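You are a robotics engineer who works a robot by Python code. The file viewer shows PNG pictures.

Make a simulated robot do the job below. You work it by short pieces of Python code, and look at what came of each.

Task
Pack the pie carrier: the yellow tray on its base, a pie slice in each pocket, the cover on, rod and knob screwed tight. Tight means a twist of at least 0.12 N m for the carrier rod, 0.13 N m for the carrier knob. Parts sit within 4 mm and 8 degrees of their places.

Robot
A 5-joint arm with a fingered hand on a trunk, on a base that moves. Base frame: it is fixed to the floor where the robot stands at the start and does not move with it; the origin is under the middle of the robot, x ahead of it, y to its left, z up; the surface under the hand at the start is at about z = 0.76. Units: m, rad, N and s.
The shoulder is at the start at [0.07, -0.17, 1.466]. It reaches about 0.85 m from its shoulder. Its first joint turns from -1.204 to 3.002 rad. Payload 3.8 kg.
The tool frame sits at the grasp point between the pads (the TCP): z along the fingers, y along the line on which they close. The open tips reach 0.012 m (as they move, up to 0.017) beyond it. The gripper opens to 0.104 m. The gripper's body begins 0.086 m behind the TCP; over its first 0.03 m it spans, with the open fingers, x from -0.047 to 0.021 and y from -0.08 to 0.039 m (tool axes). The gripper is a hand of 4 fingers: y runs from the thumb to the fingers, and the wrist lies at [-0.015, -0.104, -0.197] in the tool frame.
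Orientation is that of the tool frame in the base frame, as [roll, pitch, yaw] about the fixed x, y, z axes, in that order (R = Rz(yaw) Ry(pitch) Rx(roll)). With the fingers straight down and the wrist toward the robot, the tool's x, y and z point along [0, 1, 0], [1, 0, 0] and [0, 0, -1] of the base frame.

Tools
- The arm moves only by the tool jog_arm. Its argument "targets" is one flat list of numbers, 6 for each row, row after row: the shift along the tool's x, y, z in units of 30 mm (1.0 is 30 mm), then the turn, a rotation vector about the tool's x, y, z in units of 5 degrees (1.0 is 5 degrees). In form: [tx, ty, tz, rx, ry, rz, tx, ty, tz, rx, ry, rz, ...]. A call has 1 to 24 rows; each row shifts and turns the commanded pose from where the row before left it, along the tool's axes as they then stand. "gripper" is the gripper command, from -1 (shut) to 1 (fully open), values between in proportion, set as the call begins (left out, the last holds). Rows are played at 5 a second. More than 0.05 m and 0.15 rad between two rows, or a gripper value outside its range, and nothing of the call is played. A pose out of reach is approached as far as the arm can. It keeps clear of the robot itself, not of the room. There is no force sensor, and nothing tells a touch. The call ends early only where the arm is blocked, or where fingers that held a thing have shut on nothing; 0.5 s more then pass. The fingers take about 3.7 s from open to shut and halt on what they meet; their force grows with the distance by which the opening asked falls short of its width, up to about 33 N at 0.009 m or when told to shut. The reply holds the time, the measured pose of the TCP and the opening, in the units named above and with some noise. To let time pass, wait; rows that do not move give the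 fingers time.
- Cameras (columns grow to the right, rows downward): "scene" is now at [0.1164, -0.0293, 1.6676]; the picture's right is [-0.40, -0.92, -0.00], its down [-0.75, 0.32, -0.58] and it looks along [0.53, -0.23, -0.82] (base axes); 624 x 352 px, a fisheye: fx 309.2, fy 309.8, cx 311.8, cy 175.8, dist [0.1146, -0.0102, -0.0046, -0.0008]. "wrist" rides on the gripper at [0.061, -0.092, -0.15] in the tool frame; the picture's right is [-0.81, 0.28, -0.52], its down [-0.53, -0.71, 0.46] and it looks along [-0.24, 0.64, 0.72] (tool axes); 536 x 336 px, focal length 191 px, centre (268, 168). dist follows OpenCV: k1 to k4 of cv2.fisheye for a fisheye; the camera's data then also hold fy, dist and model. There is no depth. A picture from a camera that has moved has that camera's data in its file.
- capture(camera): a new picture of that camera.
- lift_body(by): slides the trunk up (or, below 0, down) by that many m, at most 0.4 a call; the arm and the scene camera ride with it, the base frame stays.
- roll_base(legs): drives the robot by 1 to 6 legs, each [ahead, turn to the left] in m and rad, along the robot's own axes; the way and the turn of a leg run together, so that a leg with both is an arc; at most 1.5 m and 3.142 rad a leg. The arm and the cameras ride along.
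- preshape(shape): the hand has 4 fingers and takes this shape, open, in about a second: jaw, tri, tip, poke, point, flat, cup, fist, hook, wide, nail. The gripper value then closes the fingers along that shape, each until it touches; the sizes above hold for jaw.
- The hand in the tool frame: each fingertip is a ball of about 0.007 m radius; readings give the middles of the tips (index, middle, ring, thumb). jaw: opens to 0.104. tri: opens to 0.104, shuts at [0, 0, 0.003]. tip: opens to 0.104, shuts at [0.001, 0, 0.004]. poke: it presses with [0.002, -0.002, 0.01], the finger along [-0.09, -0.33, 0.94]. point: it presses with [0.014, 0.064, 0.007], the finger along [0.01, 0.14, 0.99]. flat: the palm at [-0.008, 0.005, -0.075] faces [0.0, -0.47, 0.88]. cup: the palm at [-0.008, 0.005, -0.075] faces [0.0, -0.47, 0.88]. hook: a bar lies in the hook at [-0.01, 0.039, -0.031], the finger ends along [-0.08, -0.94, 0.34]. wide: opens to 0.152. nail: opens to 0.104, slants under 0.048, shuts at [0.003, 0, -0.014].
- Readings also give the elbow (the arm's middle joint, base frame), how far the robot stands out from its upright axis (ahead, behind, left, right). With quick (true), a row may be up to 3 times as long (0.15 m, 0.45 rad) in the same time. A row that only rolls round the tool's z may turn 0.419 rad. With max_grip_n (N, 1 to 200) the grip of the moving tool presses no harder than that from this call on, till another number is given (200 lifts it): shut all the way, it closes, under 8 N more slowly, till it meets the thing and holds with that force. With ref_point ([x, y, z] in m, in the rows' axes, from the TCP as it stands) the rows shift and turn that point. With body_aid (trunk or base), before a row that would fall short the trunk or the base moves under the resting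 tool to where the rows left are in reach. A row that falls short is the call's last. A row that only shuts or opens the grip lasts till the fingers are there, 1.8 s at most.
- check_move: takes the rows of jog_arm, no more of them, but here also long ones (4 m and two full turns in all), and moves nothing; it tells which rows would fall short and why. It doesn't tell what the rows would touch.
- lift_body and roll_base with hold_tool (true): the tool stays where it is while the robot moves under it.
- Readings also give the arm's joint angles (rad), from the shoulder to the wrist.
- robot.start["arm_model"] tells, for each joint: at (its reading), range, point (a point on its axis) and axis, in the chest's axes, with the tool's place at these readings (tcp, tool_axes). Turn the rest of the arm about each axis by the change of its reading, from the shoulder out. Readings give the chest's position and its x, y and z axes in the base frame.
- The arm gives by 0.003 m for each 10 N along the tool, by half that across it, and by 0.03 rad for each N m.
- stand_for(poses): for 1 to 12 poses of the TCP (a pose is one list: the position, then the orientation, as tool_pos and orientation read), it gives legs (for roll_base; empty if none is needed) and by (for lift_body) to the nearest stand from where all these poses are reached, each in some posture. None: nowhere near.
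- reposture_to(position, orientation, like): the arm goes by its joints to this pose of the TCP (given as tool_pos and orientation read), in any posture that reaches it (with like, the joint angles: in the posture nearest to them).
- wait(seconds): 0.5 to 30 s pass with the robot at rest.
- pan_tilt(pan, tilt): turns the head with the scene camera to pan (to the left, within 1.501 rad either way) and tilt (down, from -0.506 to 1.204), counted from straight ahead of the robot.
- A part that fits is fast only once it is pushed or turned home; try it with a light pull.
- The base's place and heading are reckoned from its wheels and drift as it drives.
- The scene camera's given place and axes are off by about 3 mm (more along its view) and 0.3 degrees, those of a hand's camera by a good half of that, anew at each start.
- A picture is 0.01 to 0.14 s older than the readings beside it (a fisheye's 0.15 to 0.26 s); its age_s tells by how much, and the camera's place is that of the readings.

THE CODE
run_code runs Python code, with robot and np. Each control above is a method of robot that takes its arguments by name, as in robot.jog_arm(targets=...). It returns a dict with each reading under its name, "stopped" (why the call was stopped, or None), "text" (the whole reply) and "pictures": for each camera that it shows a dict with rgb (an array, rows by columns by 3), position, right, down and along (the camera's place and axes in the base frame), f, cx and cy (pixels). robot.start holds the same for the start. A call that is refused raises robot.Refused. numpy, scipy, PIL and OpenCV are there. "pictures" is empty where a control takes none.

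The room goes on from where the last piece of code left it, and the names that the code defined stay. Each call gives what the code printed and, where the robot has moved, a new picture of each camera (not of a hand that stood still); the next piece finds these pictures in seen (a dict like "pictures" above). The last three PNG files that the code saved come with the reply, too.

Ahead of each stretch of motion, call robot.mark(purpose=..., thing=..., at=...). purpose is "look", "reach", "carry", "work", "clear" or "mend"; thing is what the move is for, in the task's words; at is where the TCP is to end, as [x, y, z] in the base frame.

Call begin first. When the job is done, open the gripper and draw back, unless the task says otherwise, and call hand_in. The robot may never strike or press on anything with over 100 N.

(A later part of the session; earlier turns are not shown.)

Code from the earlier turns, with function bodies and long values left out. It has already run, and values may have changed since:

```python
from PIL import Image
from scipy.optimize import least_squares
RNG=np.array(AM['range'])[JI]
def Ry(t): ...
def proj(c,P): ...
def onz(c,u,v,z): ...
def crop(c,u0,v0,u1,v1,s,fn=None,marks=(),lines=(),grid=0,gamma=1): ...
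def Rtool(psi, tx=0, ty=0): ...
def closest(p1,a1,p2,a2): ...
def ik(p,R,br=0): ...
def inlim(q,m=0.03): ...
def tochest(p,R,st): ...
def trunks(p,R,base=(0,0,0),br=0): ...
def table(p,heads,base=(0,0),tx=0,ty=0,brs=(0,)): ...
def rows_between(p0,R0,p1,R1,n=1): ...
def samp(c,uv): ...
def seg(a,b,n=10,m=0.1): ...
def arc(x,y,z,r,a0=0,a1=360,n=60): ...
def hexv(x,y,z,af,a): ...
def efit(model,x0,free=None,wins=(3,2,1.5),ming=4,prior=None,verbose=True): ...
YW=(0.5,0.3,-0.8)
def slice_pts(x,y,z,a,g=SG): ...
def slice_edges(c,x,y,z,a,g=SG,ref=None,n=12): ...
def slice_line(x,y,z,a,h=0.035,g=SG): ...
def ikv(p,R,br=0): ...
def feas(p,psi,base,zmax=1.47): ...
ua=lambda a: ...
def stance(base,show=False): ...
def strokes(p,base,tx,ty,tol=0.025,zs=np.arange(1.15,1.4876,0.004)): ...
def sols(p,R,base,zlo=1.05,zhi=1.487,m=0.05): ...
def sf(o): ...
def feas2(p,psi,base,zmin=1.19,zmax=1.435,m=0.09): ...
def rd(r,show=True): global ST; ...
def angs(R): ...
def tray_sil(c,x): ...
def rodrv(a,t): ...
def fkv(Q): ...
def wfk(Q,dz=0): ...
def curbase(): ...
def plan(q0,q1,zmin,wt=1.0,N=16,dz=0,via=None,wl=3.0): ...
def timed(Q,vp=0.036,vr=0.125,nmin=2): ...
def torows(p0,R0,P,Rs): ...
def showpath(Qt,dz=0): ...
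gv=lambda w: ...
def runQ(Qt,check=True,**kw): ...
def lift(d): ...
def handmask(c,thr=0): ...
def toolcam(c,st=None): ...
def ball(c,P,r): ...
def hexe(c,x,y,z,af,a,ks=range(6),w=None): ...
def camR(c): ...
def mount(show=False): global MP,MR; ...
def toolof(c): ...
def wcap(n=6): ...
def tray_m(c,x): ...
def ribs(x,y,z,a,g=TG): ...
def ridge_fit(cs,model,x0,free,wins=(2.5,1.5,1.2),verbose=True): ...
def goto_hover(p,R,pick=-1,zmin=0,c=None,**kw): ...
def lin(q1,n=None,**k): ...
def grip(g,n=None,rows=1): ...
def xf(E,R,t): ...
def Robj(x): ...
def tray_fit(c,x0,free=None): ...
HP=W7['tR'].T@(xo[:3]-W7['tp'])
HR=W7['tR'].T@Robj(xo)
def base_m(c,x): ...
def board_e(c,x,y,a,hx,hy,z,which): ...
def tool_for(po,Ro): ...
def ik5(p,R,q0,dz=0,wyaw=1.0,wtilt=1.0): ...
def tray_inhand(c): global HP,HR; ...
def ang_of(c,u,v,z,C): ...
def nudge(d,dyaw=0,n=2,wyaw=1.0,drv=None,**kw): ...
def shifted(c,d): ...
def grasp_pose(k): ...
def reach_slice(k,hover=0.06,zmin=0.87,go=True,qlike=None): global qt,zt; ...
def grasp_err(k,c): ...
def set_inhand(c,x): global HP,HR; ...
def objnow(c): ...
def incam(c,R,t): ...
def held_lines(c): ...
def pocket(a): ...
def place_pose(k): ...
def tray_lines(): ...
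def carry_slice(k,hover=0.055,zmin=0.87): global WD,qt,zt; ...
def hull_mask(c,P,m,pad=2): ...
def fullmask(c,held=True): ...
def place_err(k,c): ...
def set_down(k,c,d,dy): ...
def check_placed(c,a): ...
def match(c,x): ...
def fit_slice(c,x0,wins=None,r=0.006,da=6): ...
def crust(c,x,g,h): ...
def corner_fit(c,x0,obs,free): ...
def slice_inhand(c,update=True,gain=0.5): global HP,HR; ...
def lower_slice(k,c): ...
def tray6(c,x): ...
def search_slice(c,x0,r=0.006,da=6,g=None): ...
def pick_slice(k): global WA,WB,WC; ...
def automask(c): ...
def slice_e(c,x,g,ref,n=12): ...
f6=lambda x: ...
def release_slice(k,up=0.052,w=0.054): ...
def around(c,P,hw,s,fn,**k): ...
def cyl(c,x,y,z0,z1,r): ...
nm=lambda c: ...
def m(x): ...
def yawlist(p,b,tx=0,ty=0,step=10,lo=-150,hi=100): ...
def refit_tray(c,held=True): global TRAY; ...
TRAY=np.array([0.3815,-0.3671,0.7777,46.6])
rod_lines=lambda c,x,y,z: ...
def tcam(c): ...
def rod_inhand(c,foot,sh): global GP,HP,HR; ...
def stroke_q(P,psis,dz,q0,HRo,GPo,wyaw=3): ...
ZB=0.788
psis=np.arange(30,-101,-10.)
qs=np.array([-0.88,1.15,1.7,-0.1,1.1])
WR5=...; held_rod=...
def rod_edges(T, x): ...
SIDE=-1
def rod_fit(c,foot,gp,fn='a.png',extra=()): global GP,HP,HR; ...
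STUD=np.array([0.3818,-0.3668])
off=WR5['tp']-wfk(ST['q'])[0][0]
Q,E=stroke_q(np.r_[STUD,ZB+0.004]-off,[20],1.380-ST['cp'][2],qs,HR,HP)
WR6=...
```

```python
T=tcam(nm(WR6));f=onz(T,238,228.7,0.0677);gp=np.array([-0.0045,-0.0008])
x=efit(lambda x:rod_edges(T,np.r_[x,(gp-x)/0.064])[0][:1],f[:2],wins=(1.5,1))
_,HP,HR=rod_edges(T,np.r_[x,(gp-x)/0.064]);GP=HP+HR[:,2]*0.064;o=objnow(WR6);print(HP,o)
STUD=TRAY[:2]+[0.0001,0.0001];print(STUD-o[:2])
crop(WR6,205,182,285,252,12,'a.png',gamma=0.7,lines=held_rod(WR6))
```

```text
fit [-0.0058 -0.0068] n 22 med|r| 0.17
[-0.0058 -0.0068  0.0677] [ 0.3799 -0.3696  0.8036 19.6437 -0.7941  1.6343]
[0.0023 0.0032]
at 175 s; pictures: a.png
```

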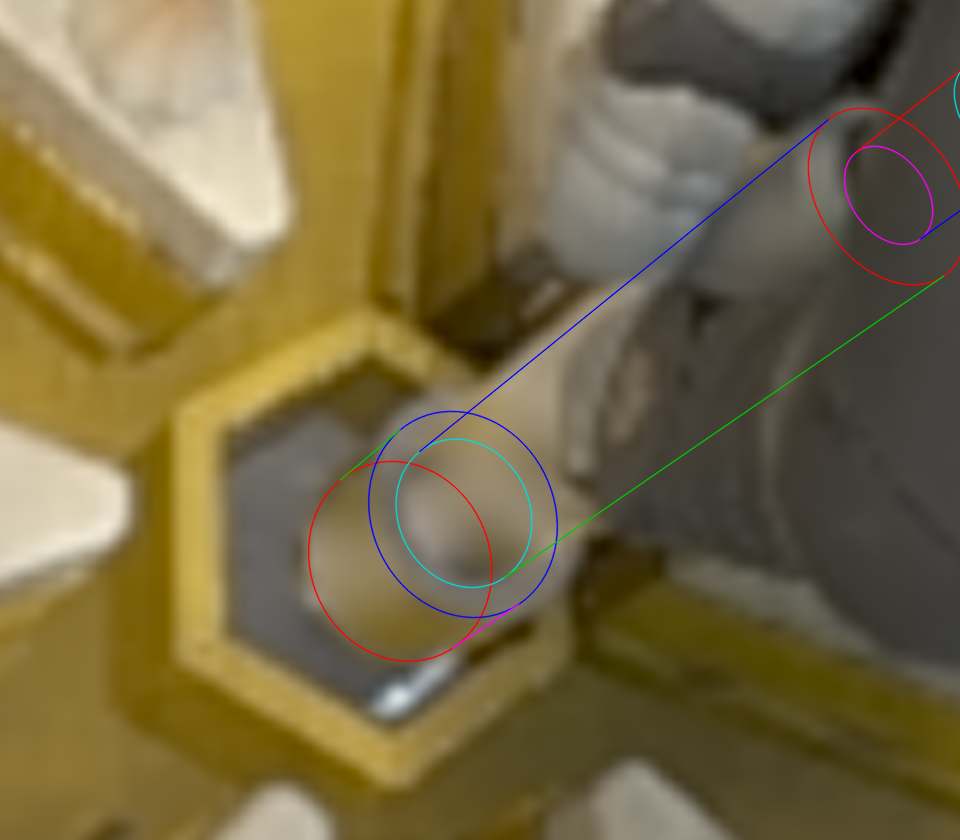

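```python
rod_lines=lambda c,x,y,z:cyl(c,x,y,z,z+0.017,0.011)+cyl(c,x,y,z+0.017,z+0.0865,0.0075)+cyl(c,x,y,z+0.0865,z+0.1005,0.004)
f=onz(T,238.1,228.1,0.0677);x=f[:2]+[-0.0007,-0.0005]
_,HP,HR=rod_edges(T,np.r_[x,(gp-x)/0.064]);GP=HP+HR[:,2]*0.064;o=objnow(WR6);print(o,STUD-o[:2])
off=WR6['tp']-wfk(ST['q'])[0][0];print(off)
Qt=[];q=ST['q']
for dzz,a in((0,20),(-0.001,20),(-0.005,19),(-0.009,17)):
    Q,E=stroke_q(np.r_[STUD,o[2]+dzz]-off,[a],0,q,HR,HP,wyaw=0.3);q=Q[0];Qt.append(q);print(E,angs(wfk(q)[1][0]))
if runQ(np.array(Qt)):
    WR7=wcap(12);print(ST['fingertips']);refit_tray(WR7,False);print(objnow(WR7))
    crop(WR7,205,182,285,252,14,'a.png',grid=5,gamma=0.7,lines=held_rod(WR7)[:2]+[hexv(TRAY[0],TRAY[1],TRAY[2]+0.023,0.0338,TRAY[3])])
```

```text
[ 0.3797 -0.3698  0.8036 19.6403 -0.8866  1.8122] [0.0025 0.0033]
[-0.0001  0.0007 -0.0011]
[[0.5196 0.0021]] [21.9721 -5.1175  1.4027]
[[0.4174 0.0017]] [21.5779 -5.2092  1.3572]
[[0.1733 0.0006]] [19.6338 -5.4292  1.2505]
[[0.0988 0.0003]] [17.3448 -5.4966  1.2184]
t 176.5 stop None | p [ 0.3847 -0.3606  0.8678] psi,tx,ty [17.65 -5.76  1.27] w 0.0089 | q [-0.853  1.098  1.665 -0.033  1.073] | chest [-0.0015 -0.0001  1.3922] base [-0.0003, -0.0026, 0.257] | fk-p mm [ 0.8 -1.9  0.5]
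{"joints allow a turn about the tool's z of": [0.0, 0.0]}
q err [0.0029 0.0154 0.0037 0.0024 0.0122]
tool (cam) [ 0.3856 -0.3609  0.8681] [17.76 -5.95  1.35]
[[0.0068, 0.0023, 0.0021], [-0.011, 0.0123, 0.0041], [-0.0257, -0.0039, -0.0662], [-0.0012, -0.0109, 0.0025]]
fit [ 0.3824 -0.3672  0.7766 45.6082  0.      0.    ] n 104 med|r| 0.12
ridge [ 0.3824 -0.3672  0.7766 45.6082  0.      0.    ] 0 med nan
[ 0.3869 -0.3649  0.7999 17.7785  0.2703 -0.2905]
at 176 s; pictures: scene, wrist, a.png
```

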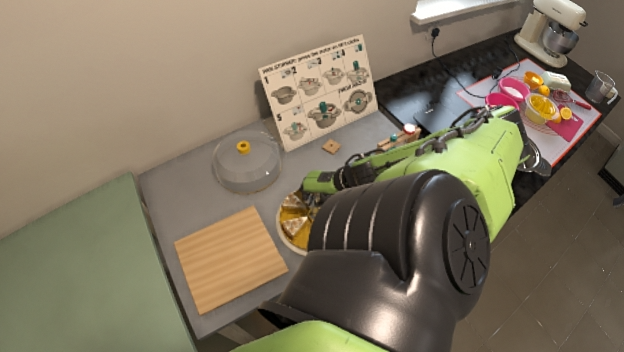

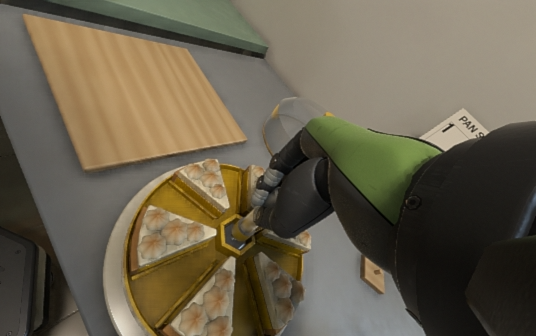

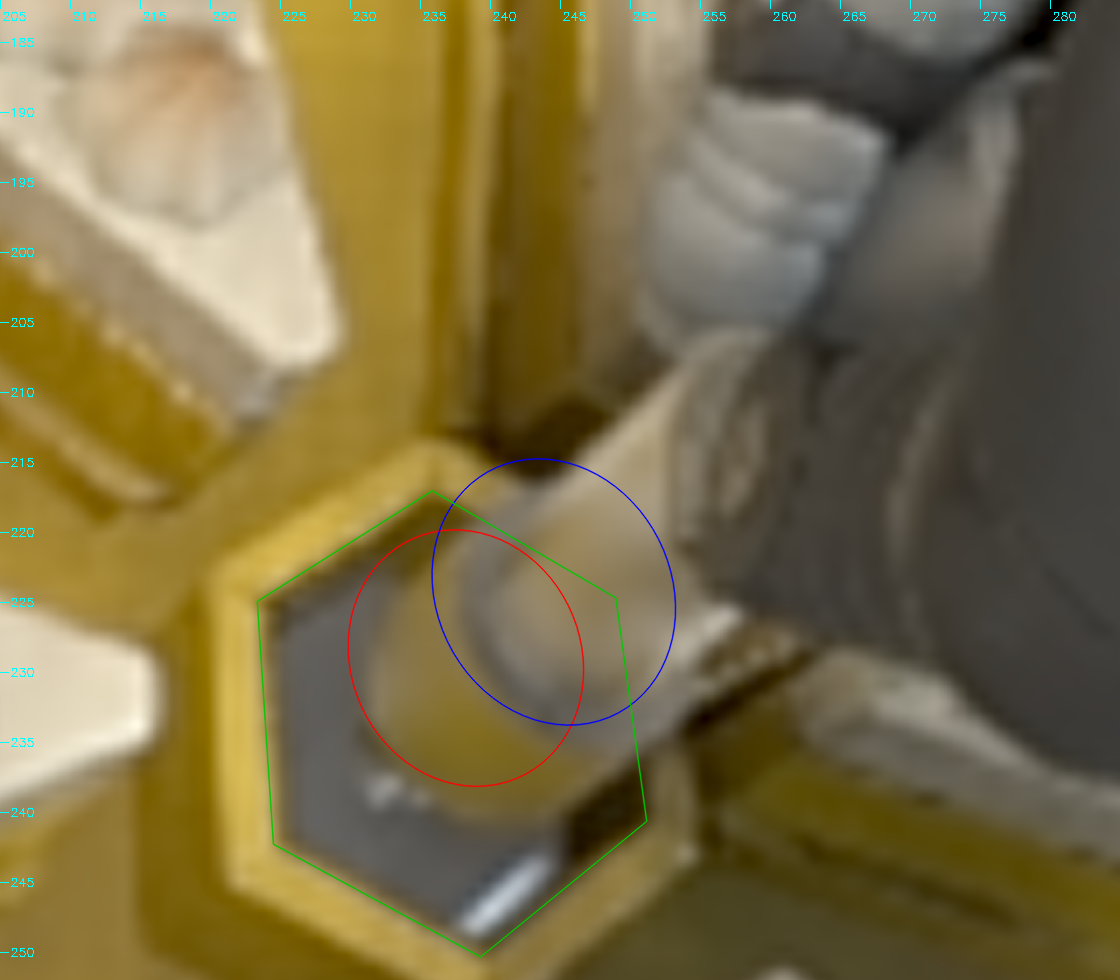

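```python
print(onz(WR7,239.5,232.2,0.8005),TRAY)
robot.mark(purpose='mend',thing='carrier rod',at=[0.386,-0.36,0.86])
lift(0.0075)
WR8=wcap(12);print(ST['fingertips']);refit_tray(WR8,False);print(objnow(WR8))
crop(WR8,205,182,285,252,14,'a.png',grid=5,gamma=0.7,lines=[hexv(TRAY[0],TRAY[1],TRAY[2]+0.023,0.0338,TRAY[3])])
```

```text
[ 0.3843 -0.3684  0.8005] [ 0.3824 -0.3672  0.7766 45.6082]
t 177.3 stop None | p [ 0.3806 -0.3645  0.8712] psi,tx,ty [17.46 -5.53  1.5 ] w 0.0087 | q [-0.855  1.084  1.658 -0.028  1.063] | chest [-0.0007  0.001   1.3992] base [-0.0003, -0.0026, 0.257] | fk-p mm [ 0.4  2.5 -0.5]
tool (cam) [ 0.3817 -0.3631  0.8705] [17.45 -5.69  1.49]
[[0.0073, 0.0003, 0.0009], [-0.0102, 0.0101, 0.0039], [-0.0257, -0.0039, -0.0662], [-0.0023, -0.0136, 0.0021]]
fit [ 0.3828 -0.367   0.776  45.6082  0.      0.    ] n 107 med|r| 0.15
ridge [ 0.3828 -0.367   0.776  45.6082  0.      0.    ] 0 med nan
[ 0.3826 -0.367   0.8023 17.4769  0.3246 -0.0059]
at 177 s; pictures: scene, wrist, a.png
```

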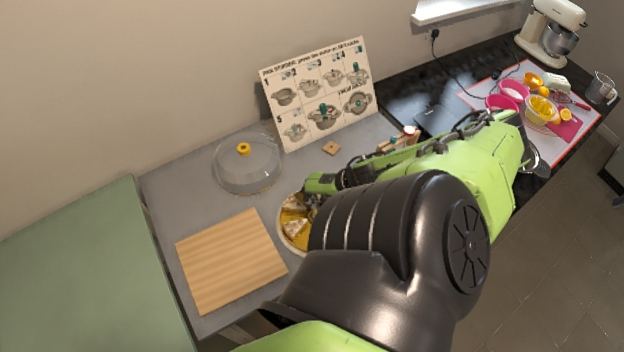

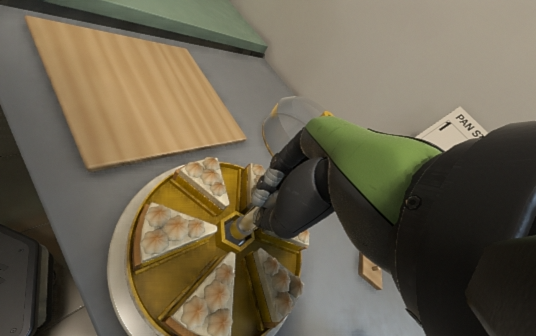

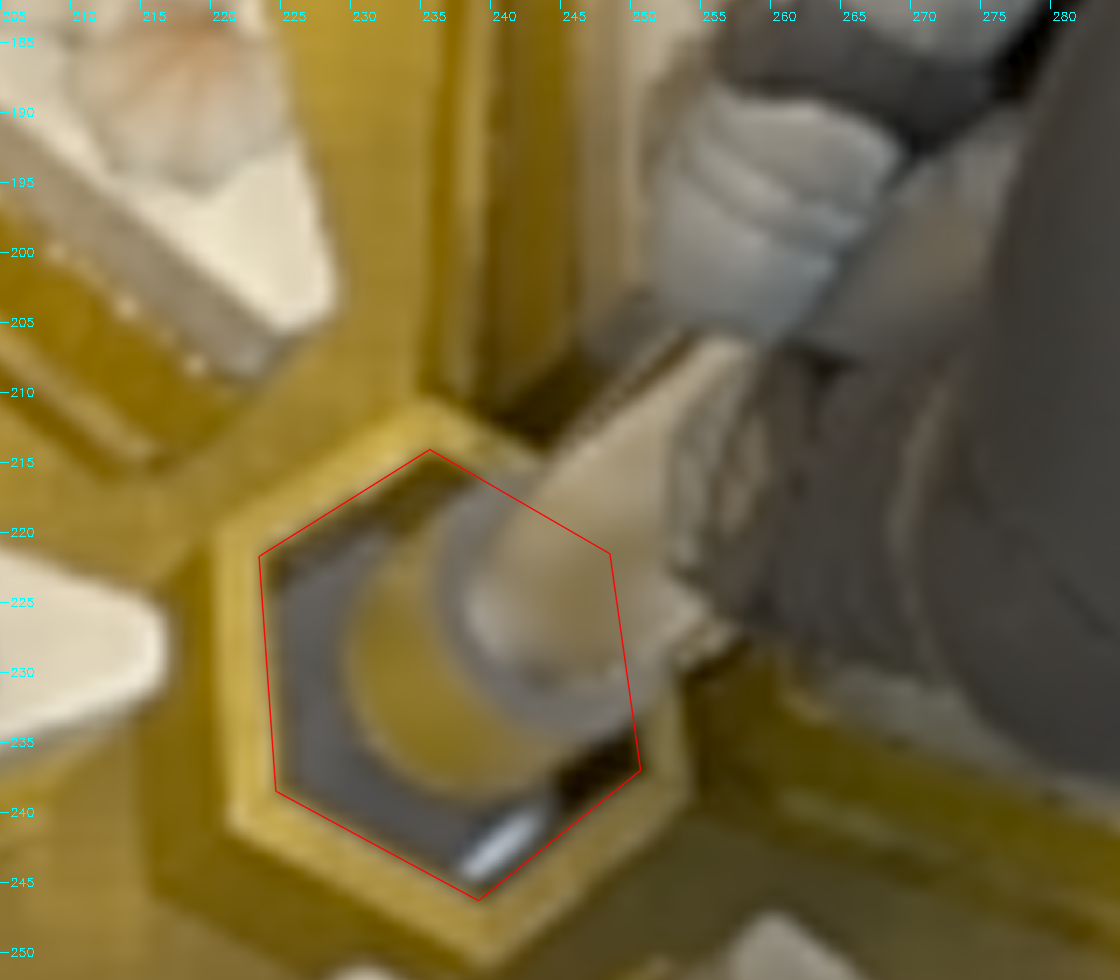

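```python
WR9=wcap(6)
print(WR9['tp'], angs(WR9['tR']), WR9['tips'])
print(ST['q'], ST['cp'], ST['width'])
print(onz(WR9,237.9,230.2,0.802), onz(WR9,237.2,230.1,0.800))
crop(WR9,205,195,285,265,12,'/tmp/a.png')
import inspect
```

```text
tool (cam) [ 0.3817 -0.3631  0.8705] [17.45 -5.69  1.49]
[ 0.3817 -0.3631  0.8705] [17.4467 -5.6922  1.493 ] [[ 0.0073  0.0003  0.0009]
 [-0.0102  0.0101  0.0039]
 [-0.0257 -0.0039 -0.0662]
 [-0.0023 -0.0136  0.0021]]
[-0.855  1.084  1.658 -0.028  1.063] [-0.0007  0.001   1.3992] 0.0087
[ 0.3809 -0.3677  0.802 ] [ 0.3815 -0.3672  0.8   ]
at 177 s; pictures: a.png
```

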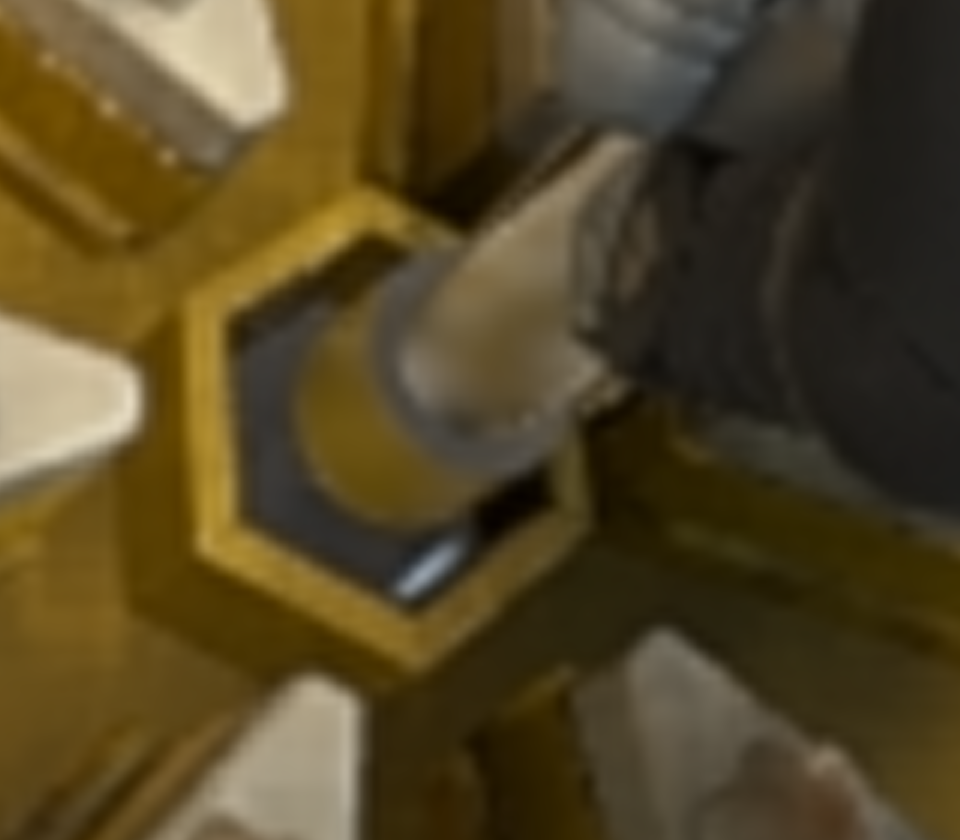

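```python
c=WR9
inner=np.array([[228,325],[382,228],[555,515],[410,612],[240,535]])/12+[205,195]
outer=np.array([[183,305],[368,185],[595,525],[420,672],[197,548]])/12+[205,195]
Pi=np.array([onz(c,*p,0.800) for p in inner]);Po=np.array([onz(c,*p,0.800) for p in outer])
def fithex(P):
    def r(v):
        V=hexv(v[0],v[1],0.8,v[2],v[3])[:6,:2]
        return np.concatenate([V[np.linalg.norm(V-p[:2],axis=1).argmin()]-p[:2] for p in P])
    best=min((least_squares(r,[0.382,-0.367,0.036,a]) for a in (0,15,30,45)),key=lambda o:o.cost);return best.x
hi=fithex(Pi);ho=fithex(Po);print(hi,ho)
f=onz(c,237.9,230.2,0.8023);t=onz(c,244.3,225.5,0.8193);print(f,t)
crop(c,205,195,285,265,12,'/tmp/a.png',lines=[hexv(hi[0],hi[1],0.8,hi[2],hi[3]),hexv(ho[0],ho[1],0.8,ho[2],ho[3])]+rod_lines(c,f[0],f[1],f[2]))
crop(c,180,130,380,280,5,'/tmp/b.png',lines=rod_lines(c,f[0],f[1],f[2]),gamma=0.7)
```

```text
[  0.3823  -0.3677   0.0339 -15.4302] [ 0.3825 -0.3673  0.0422 45.802 ]
[ 0.3808 -0.3676  0.8023] [ 0.3809 -0.3678  0.8193]
at 177 s; pictures: a.png, b.png
```

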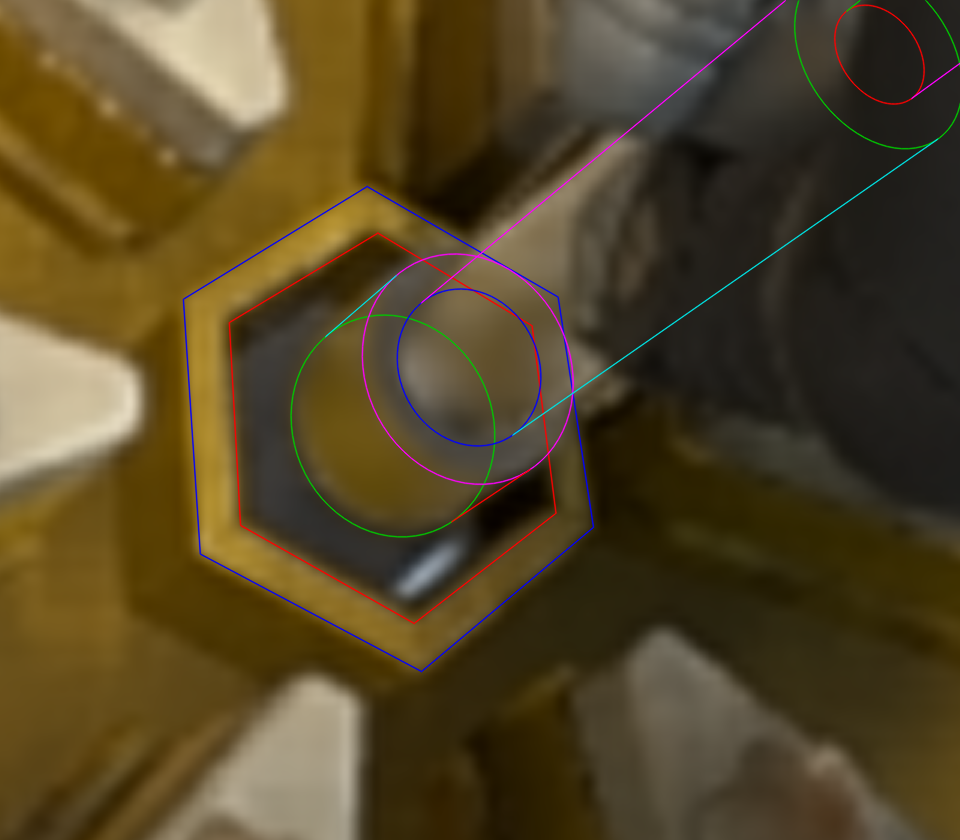

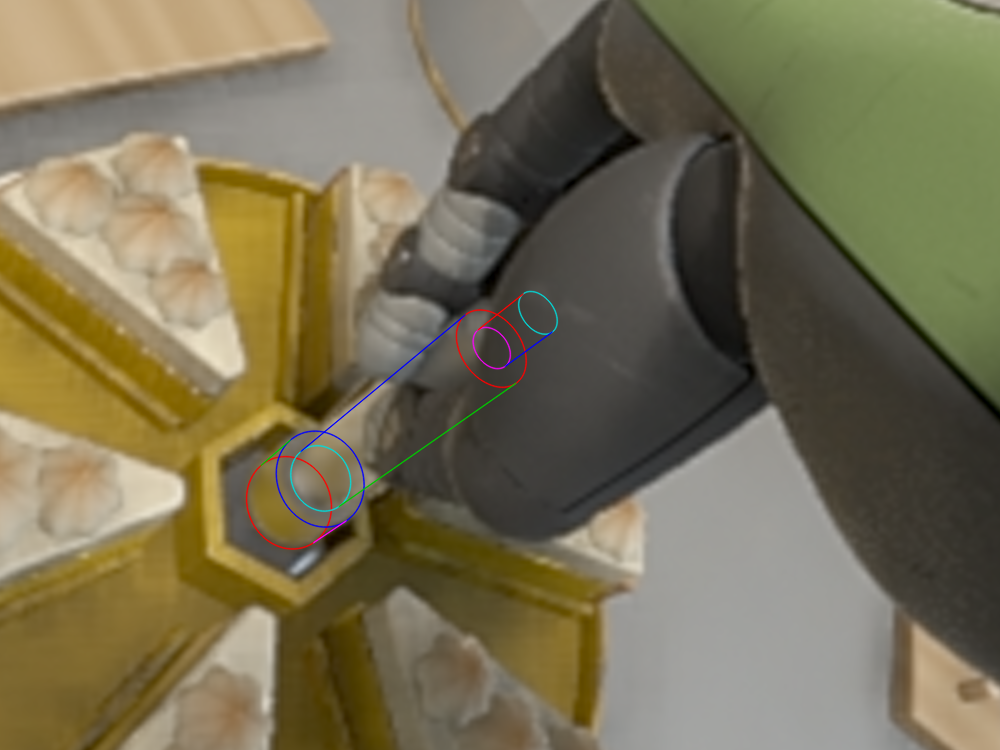

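```python
c=nm(WR9);print(c['position'])
d=np.array([0.382,-0.3675])-c['position'][:2];an=np.degrees(np.arctan2(-d[1],-d[0]));print(an)
def mh(v):
    E=[]
    for af in (v[3],v[4]):
        V=hexv(v[0],v[1],0.8,af,v[2])
        for i in range(6):
            m=(V[i]+V[i+1])/2;u=proj(c,m)
            if u[0]<243 or u[1]>238: E.append((c,seg(V[i]*.85+V[i+1]*.15,V[i]*.15+V[i+1]*.85,10),YW))
    return E
h=efit(mh,[0.3824,-0.3675,45.6,0.0338,0.042],wins=(1.5,1,1))
def mf(v):
    return [(c,arc(v[0],v[1],v[2],0.011,an-65,an+65,20),YW),(c,arc(v[0],v[1],v[2]+0.017,0.011,an-60,an+60,20),YW)]
for z in (0.801,0.8023,0.804):
    f=efit(mf,[0.3808,-0.3676,z],[0,1],wins=(1.5,1,1));print(z,(f[:2]-h[:2])*1e3)
f=efit(mf,[0.3808,-0.3676,0.8023],[0,1],wins=(1.5,1,1))
crop(c,205,195,285,265,12,'/tmp/a.png',lines=[hexv(h[0],h[1],0.8,h[3],h[2]),hexv(h[0],h[1],0.8,h[4],h[2])]+rod_lines(c,f[0],f[1],f[2]))
```

```text
[ 0.2626 -0.3406  1.0123]
167.30363155586016
fit [ 0.3823 -0.3669 46.1821  0.0338  0.0427] n 80 med|r| 0.09
fit [ 0.3826 -0.3678  0.801 ] n 40 med|r| 0.01
0.801 [ 0.319 -0.869]
fit [ 0.3819 -0.3676  0.8023] n 40 med|r| 0.10
0.8023 [-0.3687 -0.7011]
fit [ 0.381  -0.3674  0.804 ] n 40 med|r| 0.10
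0.804 [-1.2643 -0.5041]
fit [ 0.3819 -0.3676  0.8023] n 40 med|r| 0.10
at 177 s; pictures: a.png
```

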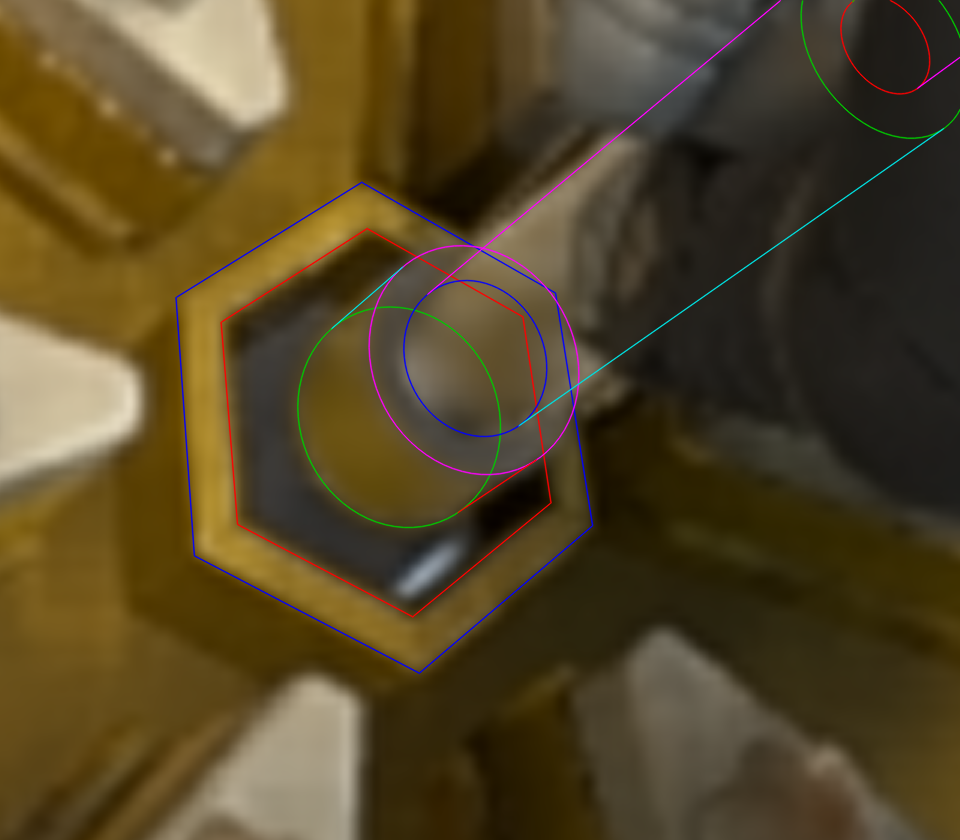

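```python
robot.mark(purpose='carry',thing='carrier rod',at=[0.3817,-0.3631,0.8655])
lift(-0.005)
WR10=wcap(6);print(WR10['tips'],ST['q'],ST['cp'])
def footfit(W,zs,show=True):
    c=nm(W)
    d=np.array([0.382,-0.3675])-c['position'][:2];an=np.degrees(np.arctan2(-d[1],-d[0]))
    def mh(v):
        E=[]
        for af in (0.0338,0.0427):
            V=hexv(v[0],v[1],0.8,af,v[2]);V0=hexv(0,0,0,af,46)
            for i in range(6):
                m=(V0[i]+V0[i+1])[:2];m/=np.linalg.norm(m)
                if m@ua(an)>-0.6: E.append((c,seg(V[i]*.85+V[i+1]*.15,V[i]*.15+V[i+1]*.85,10),YW))
        return E
    h=efit(mh,[0.3823,-0.367,46],wins=(1.5,1,1))
    def mf(v):
        return [(c,arc(v[0],v[1],v[2],0.011,an-65,an+65,20),YW),(c,arc(v[0],v[1],v[2]+0.017,0.011,an-60,an+60,20),YW)]
    for z in zs:
        f=efit(mf,[h[0],h[1],z],[0,1],wins=(2,1.5,1,1));print(z,(f[:2]-h[:2])*1e3)
    u,v=proj(c,np.r_[h[:2],0.81])
    crop(c,u-40,v-35,u+40,v+35,12,'/tmp/a.png',lines=[hexv(h[0],h[1],0.8,0.0338,h[2]),hexv(h[0],h[1],0.8,0.0427,h[2])]+rod_lines(c,f[0],f[1],f[2]))
    return h,f
print(objnow(WR10))
h,f=footfit(WR10,[objnow(WR10)[2]])
```

```text
t 178.1 stop None | p [ 0.3817 -0.3639  0.8656] psi,tx,ty [17.45 -5.7   1.55] w 0.0079 | q [-0.853  1.084  1.658 -0.03   1.063] | chest [-0.0014 -0.001   1.3955] base [-0.0003, -0.0026, 0.257] | fk-p mm [-0.6 -0.   1.4]
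tool (cam) [ 0.382  -0.3633  0.866 ] [17.49 -5.79  1.41]
[[ 0.0066  0.0027  0.0016]
 [-0.0115  0.011   0.0041]
 [-0.0257 -0.0039 -0.0662]
 [-0.0009 -0.0134  0.002 ]] [-0.853  1.084  1.658 -0.03   1.063] [-0.0014 -0.001   1.3955]
[ 0.3831 -0.3673  0.7978 17.5072  0.2706 -0.1221]
fit [ 0.382  -0.3671 45.8659] n 78 med|r| 0.10
fit [ 0.3815 -0.3677  0.7978] n 40 med|r| 0.10
0.7978362858962748 [-0.5207 -0.6295]
at 178 s; pictures: scene, wrist, a.png
```

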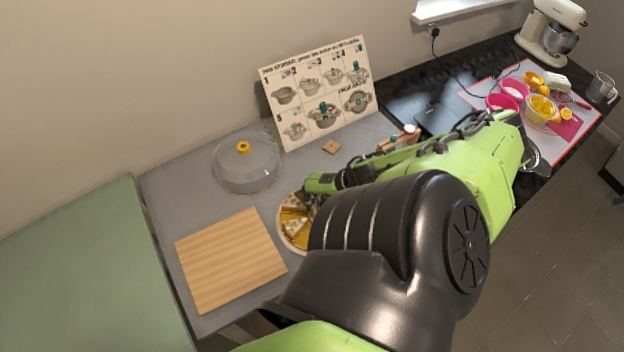

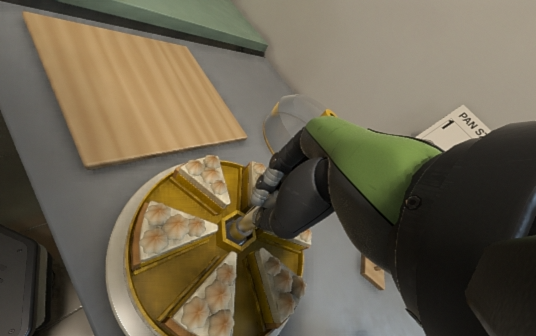

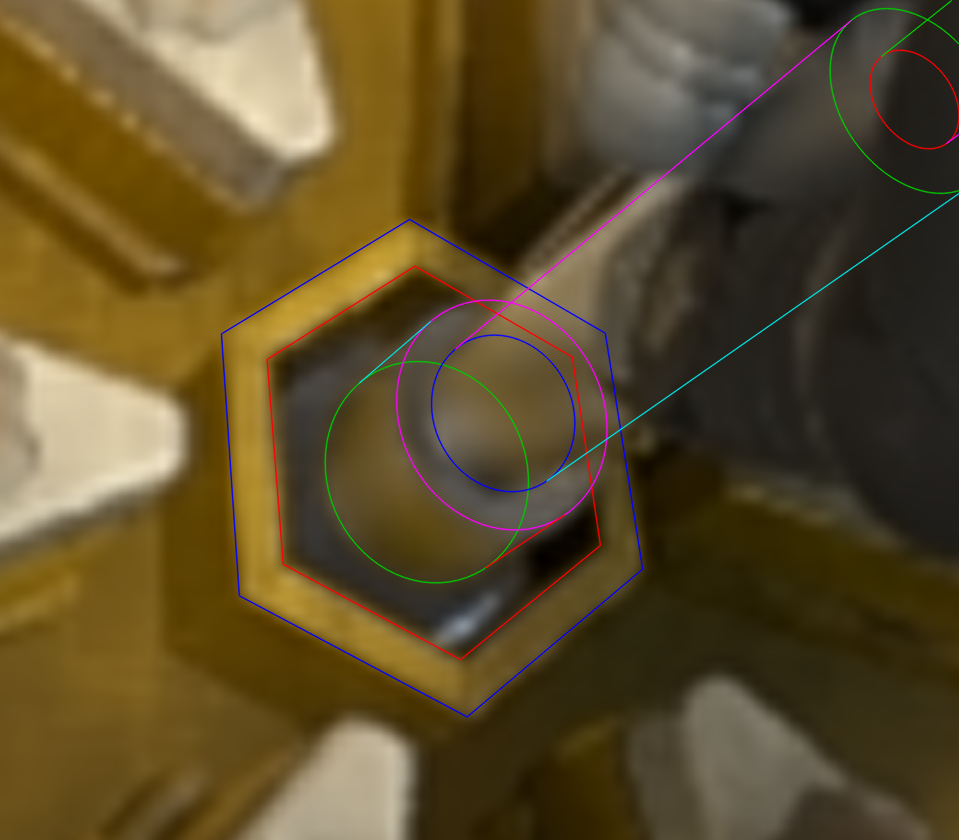

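```python
robot.mark(purpose='carry',thing='carrier rod',at=[0.3817,-0.3631,0.8615])
lift(-0.004)
WR11=wcap(6);print(WR11['tips'],ST['q'],ST['cp'])
print(objnow(WR11))
h,f=footfit(WR11,[objnow(WR11)[2]])
```

```text
t 178.9 stop None | p [ 0.3813 -0.3629  0.8622] psi,tx,ty [17.33 -5.7   1.55] w 0.0063 | q [-0.855  1.082  1.656 -0.028  1.063] | chest [ 0.0005 -0.001   1.3906] base [-0.0003, -0.0026, 0.257] | fk-p mm [ 0.2 -1.7 -0.9]
tool (cam) [ 0.3811 -0.3634  0.8628] [17.37 -5.71  1.51]
[[ 0.0078  0.0008  0.0024]
 [-0.0084  0.0088  0.0038]
 [-0.0257 -0.0039 -0.0662]
 [ 0.0012 -0.0141  0.003 ]] [-0.855  1.082  1.656 -0.028  1.063] [ 0.0005 -0.001   1.3906]
[ 0.3821 -0.3673  0.7946 17.4011  0.3486 -0.0216]
fit [ 0.3824 -0.3674 46.5231] n 80 med|r| 0.10
fit [ 0.3801 -0.3668  0.7946] n 18 med|r| 0.09
0.7945877621294926 [-2.3285  0.6073]
at 179 s; pictures: scene, wrist, a.png
```

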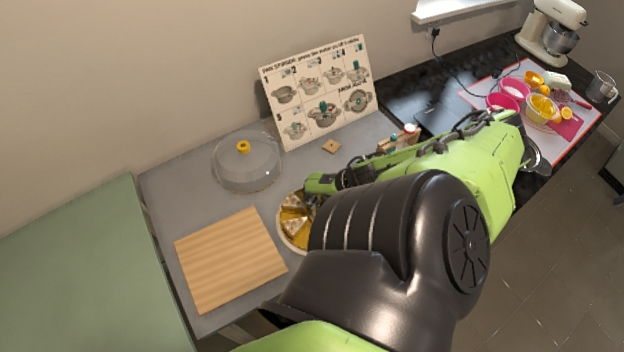

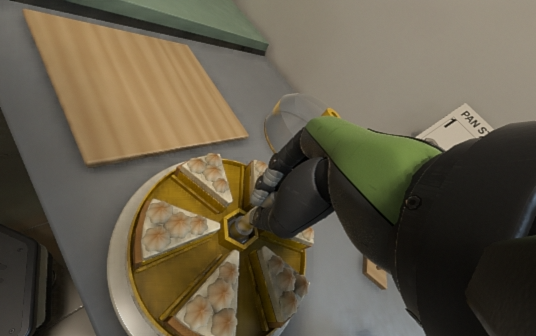

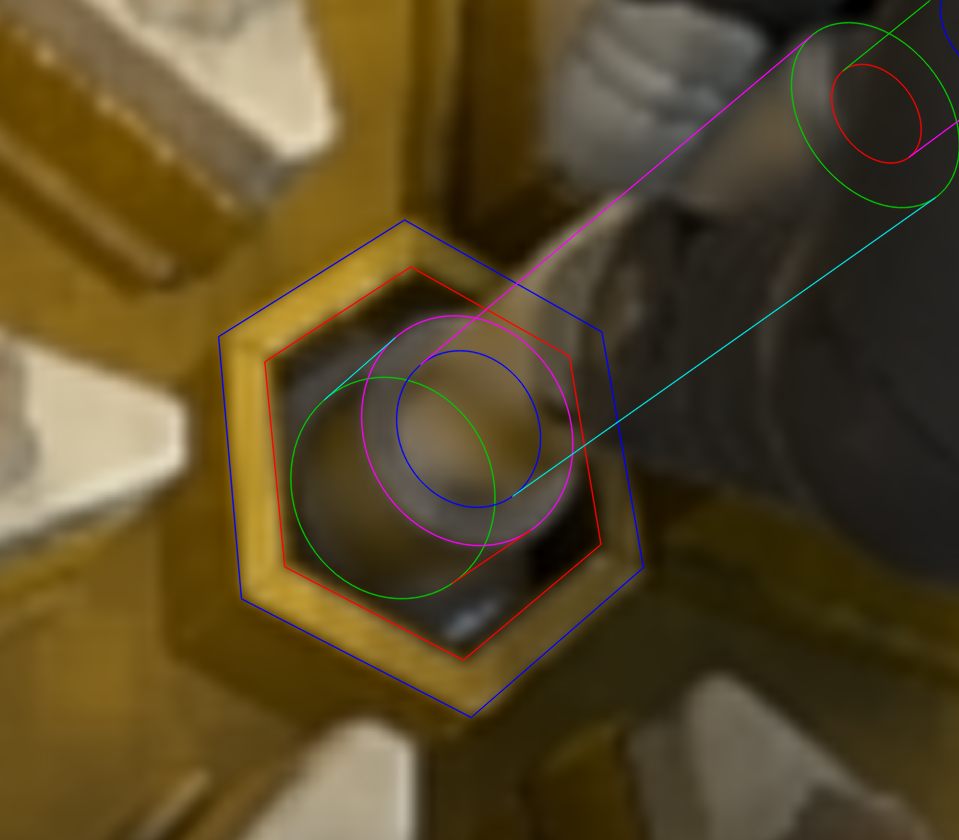

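```python
def rodz(W,h,z0,fn='/tmp/a.png',hw=45):
    c=nm(W)
    d=h[:2]-c['position'][:2];an=np.degrees(np.arctan2(-d[1],-d[0]))
    f=efit(lambda v:[(c,arc(v[0],v[1],v[2]+0.017,0.011,an-80,an+80,24))],[h[0],h[1],z0],[2],wins=(2,1.5,1,1))
    u,v=proj(c,np.r_[h[:2],0.835])
    crop(c,u-hw,v-hw*.85,u+hw,v+hw*.85,10,fn,lines=[hexv(h[0],h[1],0.8,0.0338,h[2])]+rod_lines(c,f[0],f[1],f[2]),gamma=0.7)
    crop(c,u-hw,v-hw*.85,u+hw,v+hw*.85,10,'/tmp/b.png',gamma=0.6)
    return f
f=rodz(WR11,h,0.7905)
```

```text
fit [ 0.3824 -0.3674  0.7905] n 24 med|r| 0.17
at 179 s; pictures: a.png, b.png
```

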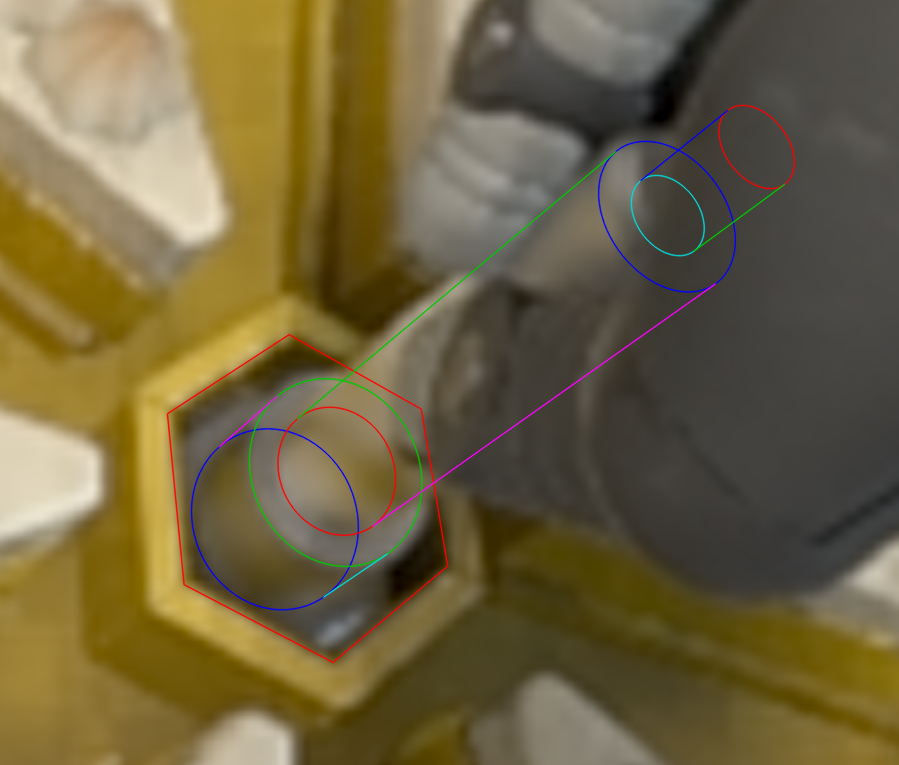

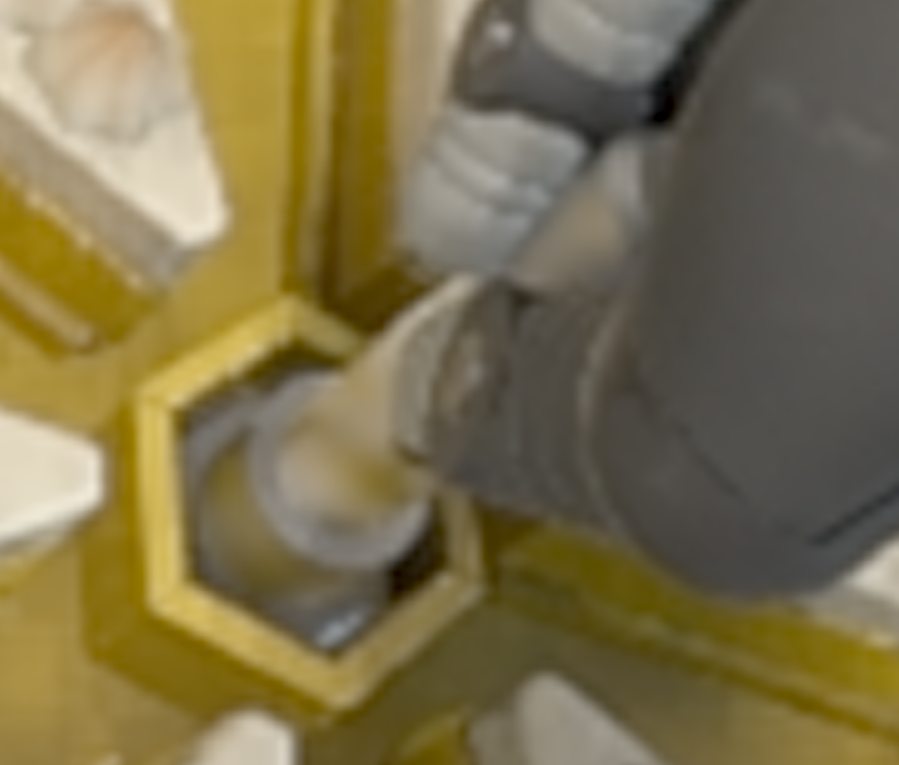

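```python
print(RNG,qs)
GPs=np.array([-0.0041,-0.002,0.003])
p,R,_=wfk(ST['q']);P=p[0]+R[0]@GPs;print(P)
HU=np.array([[0,1,0],[1,0,0],[0,0,-1.]])
for dz in (0,-0.01):
    Q,E=stroke_q(P,np.arange(40,-141,-10),dz,ST['q'],HU,GPs)
    for q,e in zip(Q,E): print(dz,np.round(angs(wfk(q,dz)[1][0]),1),np.round(q,2),np.round(e,1))
```

```text
[[-1.1519  2.9671]
 [-0.4014  2.5656]
 [ 0.0349  2.5133]
 [-2.0071  2.0071]
 [-3.002   3.002 ]] [-0.88  1.15  1.7  -0.1   1.1 ]
[ 0.3811 -0.3689  0.858 ]
0 [ 39.9  -8.3 -11.7] [-0.86  1.06  1.61  0.14  0.63] [14.3  0.1]
0 [29.9 -7.1 -5.9] [-0.86  1.07  1.64  0.05  0.82] [9.2 0. ]
0 [19.9 -4.8 -2.3] [-0.86  1.08  1.69 -0.08  0.99] [5.3 0. ]
0 [10.  -2.7 -0.6] [-0.85  1.07  1.74 -0.24  1.13] [2.8 0. ]
0 [-0.  -1.3 -0.1] [-0.83  1.04  1.79 -0.4   1.24] [1.3 0. ]
0 [-10.   -0.6  -0. ] [-0.79  1.    1.83 -0.56  1.33] [0.6 0. ]
0 [-20.   -0.2   0. ] [-0.75  0.95  1.86 -0.73  1.41] [0.2 0. ]
0 [-30.   0.  -0.] [-0.7   0.9   1.88 -0.89  1.48] [0. 0.]
0 [-40.    0.2   0. ] [-0.64  0.84  1.89 -1.04  1.55] [0.2 0. ]
0 [-50.    0.4   0. ] [-0.57  0.79  1.89 -1.19  1.62] [0.4 0. ]
0 [-60.    0.6   0. ] [-0.51  0.74  1.88 -1.32  1.69] [0.6 0. ]
0 [-70.    0.6  -0. ] [-0.45  0.7   1.86 -1.45  1.78] [0.6 0. ]
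0 [-80.    0.3  -0. ] [-0.38  0.66  1.83 -1.58  1.87] [0.3 0. ]
0 [-90.   -0.2   0. ] [-0.32  0.63  1.79 -1.69  1.96] [0.2 0. ]
0 [-100.    -1.2    0.2] [-0.25  0.6   1.74 -1.79  2.06] [1.2 0. ]
0 [-110.    -2.6    0.7] [-0.18  0.57  1.68 -1.89  2.17] [2.7 0. ]
0 [-119.9   -4.5    1.7] [-0.12  0.55  1.6  -1.97  2.29] [4.8 0. ]
0 [-129.5   -3.4    9.1] [-0.13  0.54  1.62 -1.98  2.5 ] [9.7 0. ]
0 [-138.9   -0.8   16.3] [-0.14  0.53  1.63 -1.98  2.72] [16.3  0.1]
-0.01 [39.8 -6.8 -8.9] [-0.9   1.14  1.64  0.13  0.72] [11.1  0.1]
-0.01 [29.9 -5.1 -3.8] [-0.9   1.15  1.67  0.04  0.91] [6.4 0. ]
-0.01 [19.9 -2.8 -1.1] [-0.9   1.16  1.72 -0.1   1.08] [3. 0.]
-0.01 [10.  -1.  -0.1] [-0.89  1.15  1.77 -0.26  1.21] [1. 0.]
-0.01 [-0.  -0.1  0. ] [-0.86  1.11  1.82 -0.42  1.31] [0.1 0. ]
-0.01 [-10.   0.  -0.] [-0.83  1.06  1.86 -0.58  1.4 ] [0. 0.]
-0.01 [-20.   -0.1   0. ] [-0.78  1.    1.89 -0.74  1.46] [0.1 0. ]
-0.01 [-30.   -0.3   0. ] [-0.72  0.94  1.92 -0.9   1.52] [0.3 0. ]
-0.01 [-40.   -0.3   0. ] [-0.66  0.87  1.93 -1.06  1.58] [0.3 0. ]
-0.01 [-50.   -0.2   0. ] [-0.59  0.81  1.93 -1.21  1.64] [0.2 0. ]
-0.01 [-60.   -0.2   0. ] [-0.52  0.76  1.92 -1.35  1.71] [0.2 0. ]
-0.01 [-70.   -0.2   0. ] [-0.46  0.72  1.9  -1.48  1.79] [0.2 0. ]
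-0.01 [-80.   -0.4   0. ] [-0.39  0.68  1.87 -1.61  1.88] [0.4 0. ]
-0.01 [-90.   -1.    0.1] [-0.32  0.64  1.82 -1.72  1.97] [1. 0.]
-0.01 [-100.    -1.9    0.4] [-0.25  0.61  1.77 -1.83  2.07] [1.9 0. ]
-0.01 [-110.    -3.3    0.9] [-0.19  0.58  1.71 -1.92  2.17] [3.4 0. ]
-0.01 [-119.8   -4.1    4.2] [-0.15  0.56  1.67 -1.98  2.32] [5.9 0. ]
-0.01 [-129.3   -2.3   11.9] [-0.17  0.55  1.69 -1.98  2.54] [12.1  0. ]
-0.01 [-138.5    0.7   18.7] [-0.17  0.54  1.7  -1.98  2.75] [18.7  0.1]
at 179 s; pictures: none, as the robot has not moved
```

```python
def stroke_path(GPs,psi1,down=0.001,n=12):
    p,R,_=wfk(ST['q']);P=p[0]+R[0]@GPs;psi0=angs(R[0])[0]
    ps=np.linspace(psi0,psi1,n+1);Q=[];q=ST['q']
    for i,a in enumerate(ps):
        q=stroke_q(P-[0,0,down*min(1,i/n*1.0)],[a],0,q,HU,GPs)[0][0];Q.append(q)
    Q=np.array(Q);w=np.clip(1-np.arange(n+1)/4,0,1)[:,None]
    return Q+w*(ST['q']-Q[0]),P
Q,P=stroke_path(GPs,-110)
Qt=timed(Q);p,R,_=wfk(Qt);print(len(Qt),np.round((p+R@GPs-P)*1e3,1).T)
robot.mark(purpose='work',thing='carrier rod',at=[float(x) for x in p[-1]])
runQ(Qt)
WS1=wcap(6);print(WS1['tips'])
h,f=footfit(WS1,[0.790]);f=rodz(WS1,h,0.790)
```

```text
20 [[ 0.3  0.9  1.3  1.5  1.3  0.7 -0.  -0.1  0.   0.  -0.   0.   0.  -0.   0.   0.  -0.   0.   0.   0. ]
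 [ 0.   0.2  0.2  0.2  0.1  0.  -0.  -0.  -0.  -0.   0.  -0.  -0.  -0.  -0.  -0.   0.   0.   0.   0. ]
 [-0.3 -0.9 -1.4 -1.6 -1.5 -1.  -0.3 -0.3 -0.5 -0.5 -0.5 -0.6 -0.7 -0.7 -0.8 -0.8 -0.9 -0.9 -1.  -1. ]]
t 183.4 stop None | p [ 0.3838 -0.3725  0.8623] psi,tx,ty [-109.96   -2.5     0.52] w 0.0047 | q [-0.18   0.572  1.674 -1.89   2.169] | chest [ 0.0007 -0.0009  1.3905] base [-0.0003, -0.0026, 0.257] | fk-p mm [ 0.8  0.9 -1.2]
{"joints allow a turn about the tool's z of": [0.0, 0.0]}
q err [ 0.0036 -0.0003  0.0002 -0.0073 -0.0028]
tool (cam) [ 0.3841 -0.3714  0.8616] [-110.03   -2.74    0.42]
[[ 0.008   0.0026  0.0021]
 [-0.008   0.0104  0.0041]
 [-0.0257 -0.0039 -0.0662]
 [-0.0003 -0.0151  0.0028]]
fit [ 0.3814 -0.3696 45.1326] n 72 med|r| 0.10
fit [ 0.3794 -0.3691  0.79  ] n 24 med|r| 0.15
0.79 [-1.9881  0.447 ]
fit [ 0.3814 -0.3696  0.7929] n 21 med|r| 0.32
at 183 s; pictures: scene, wrist, a.png, b.png
```

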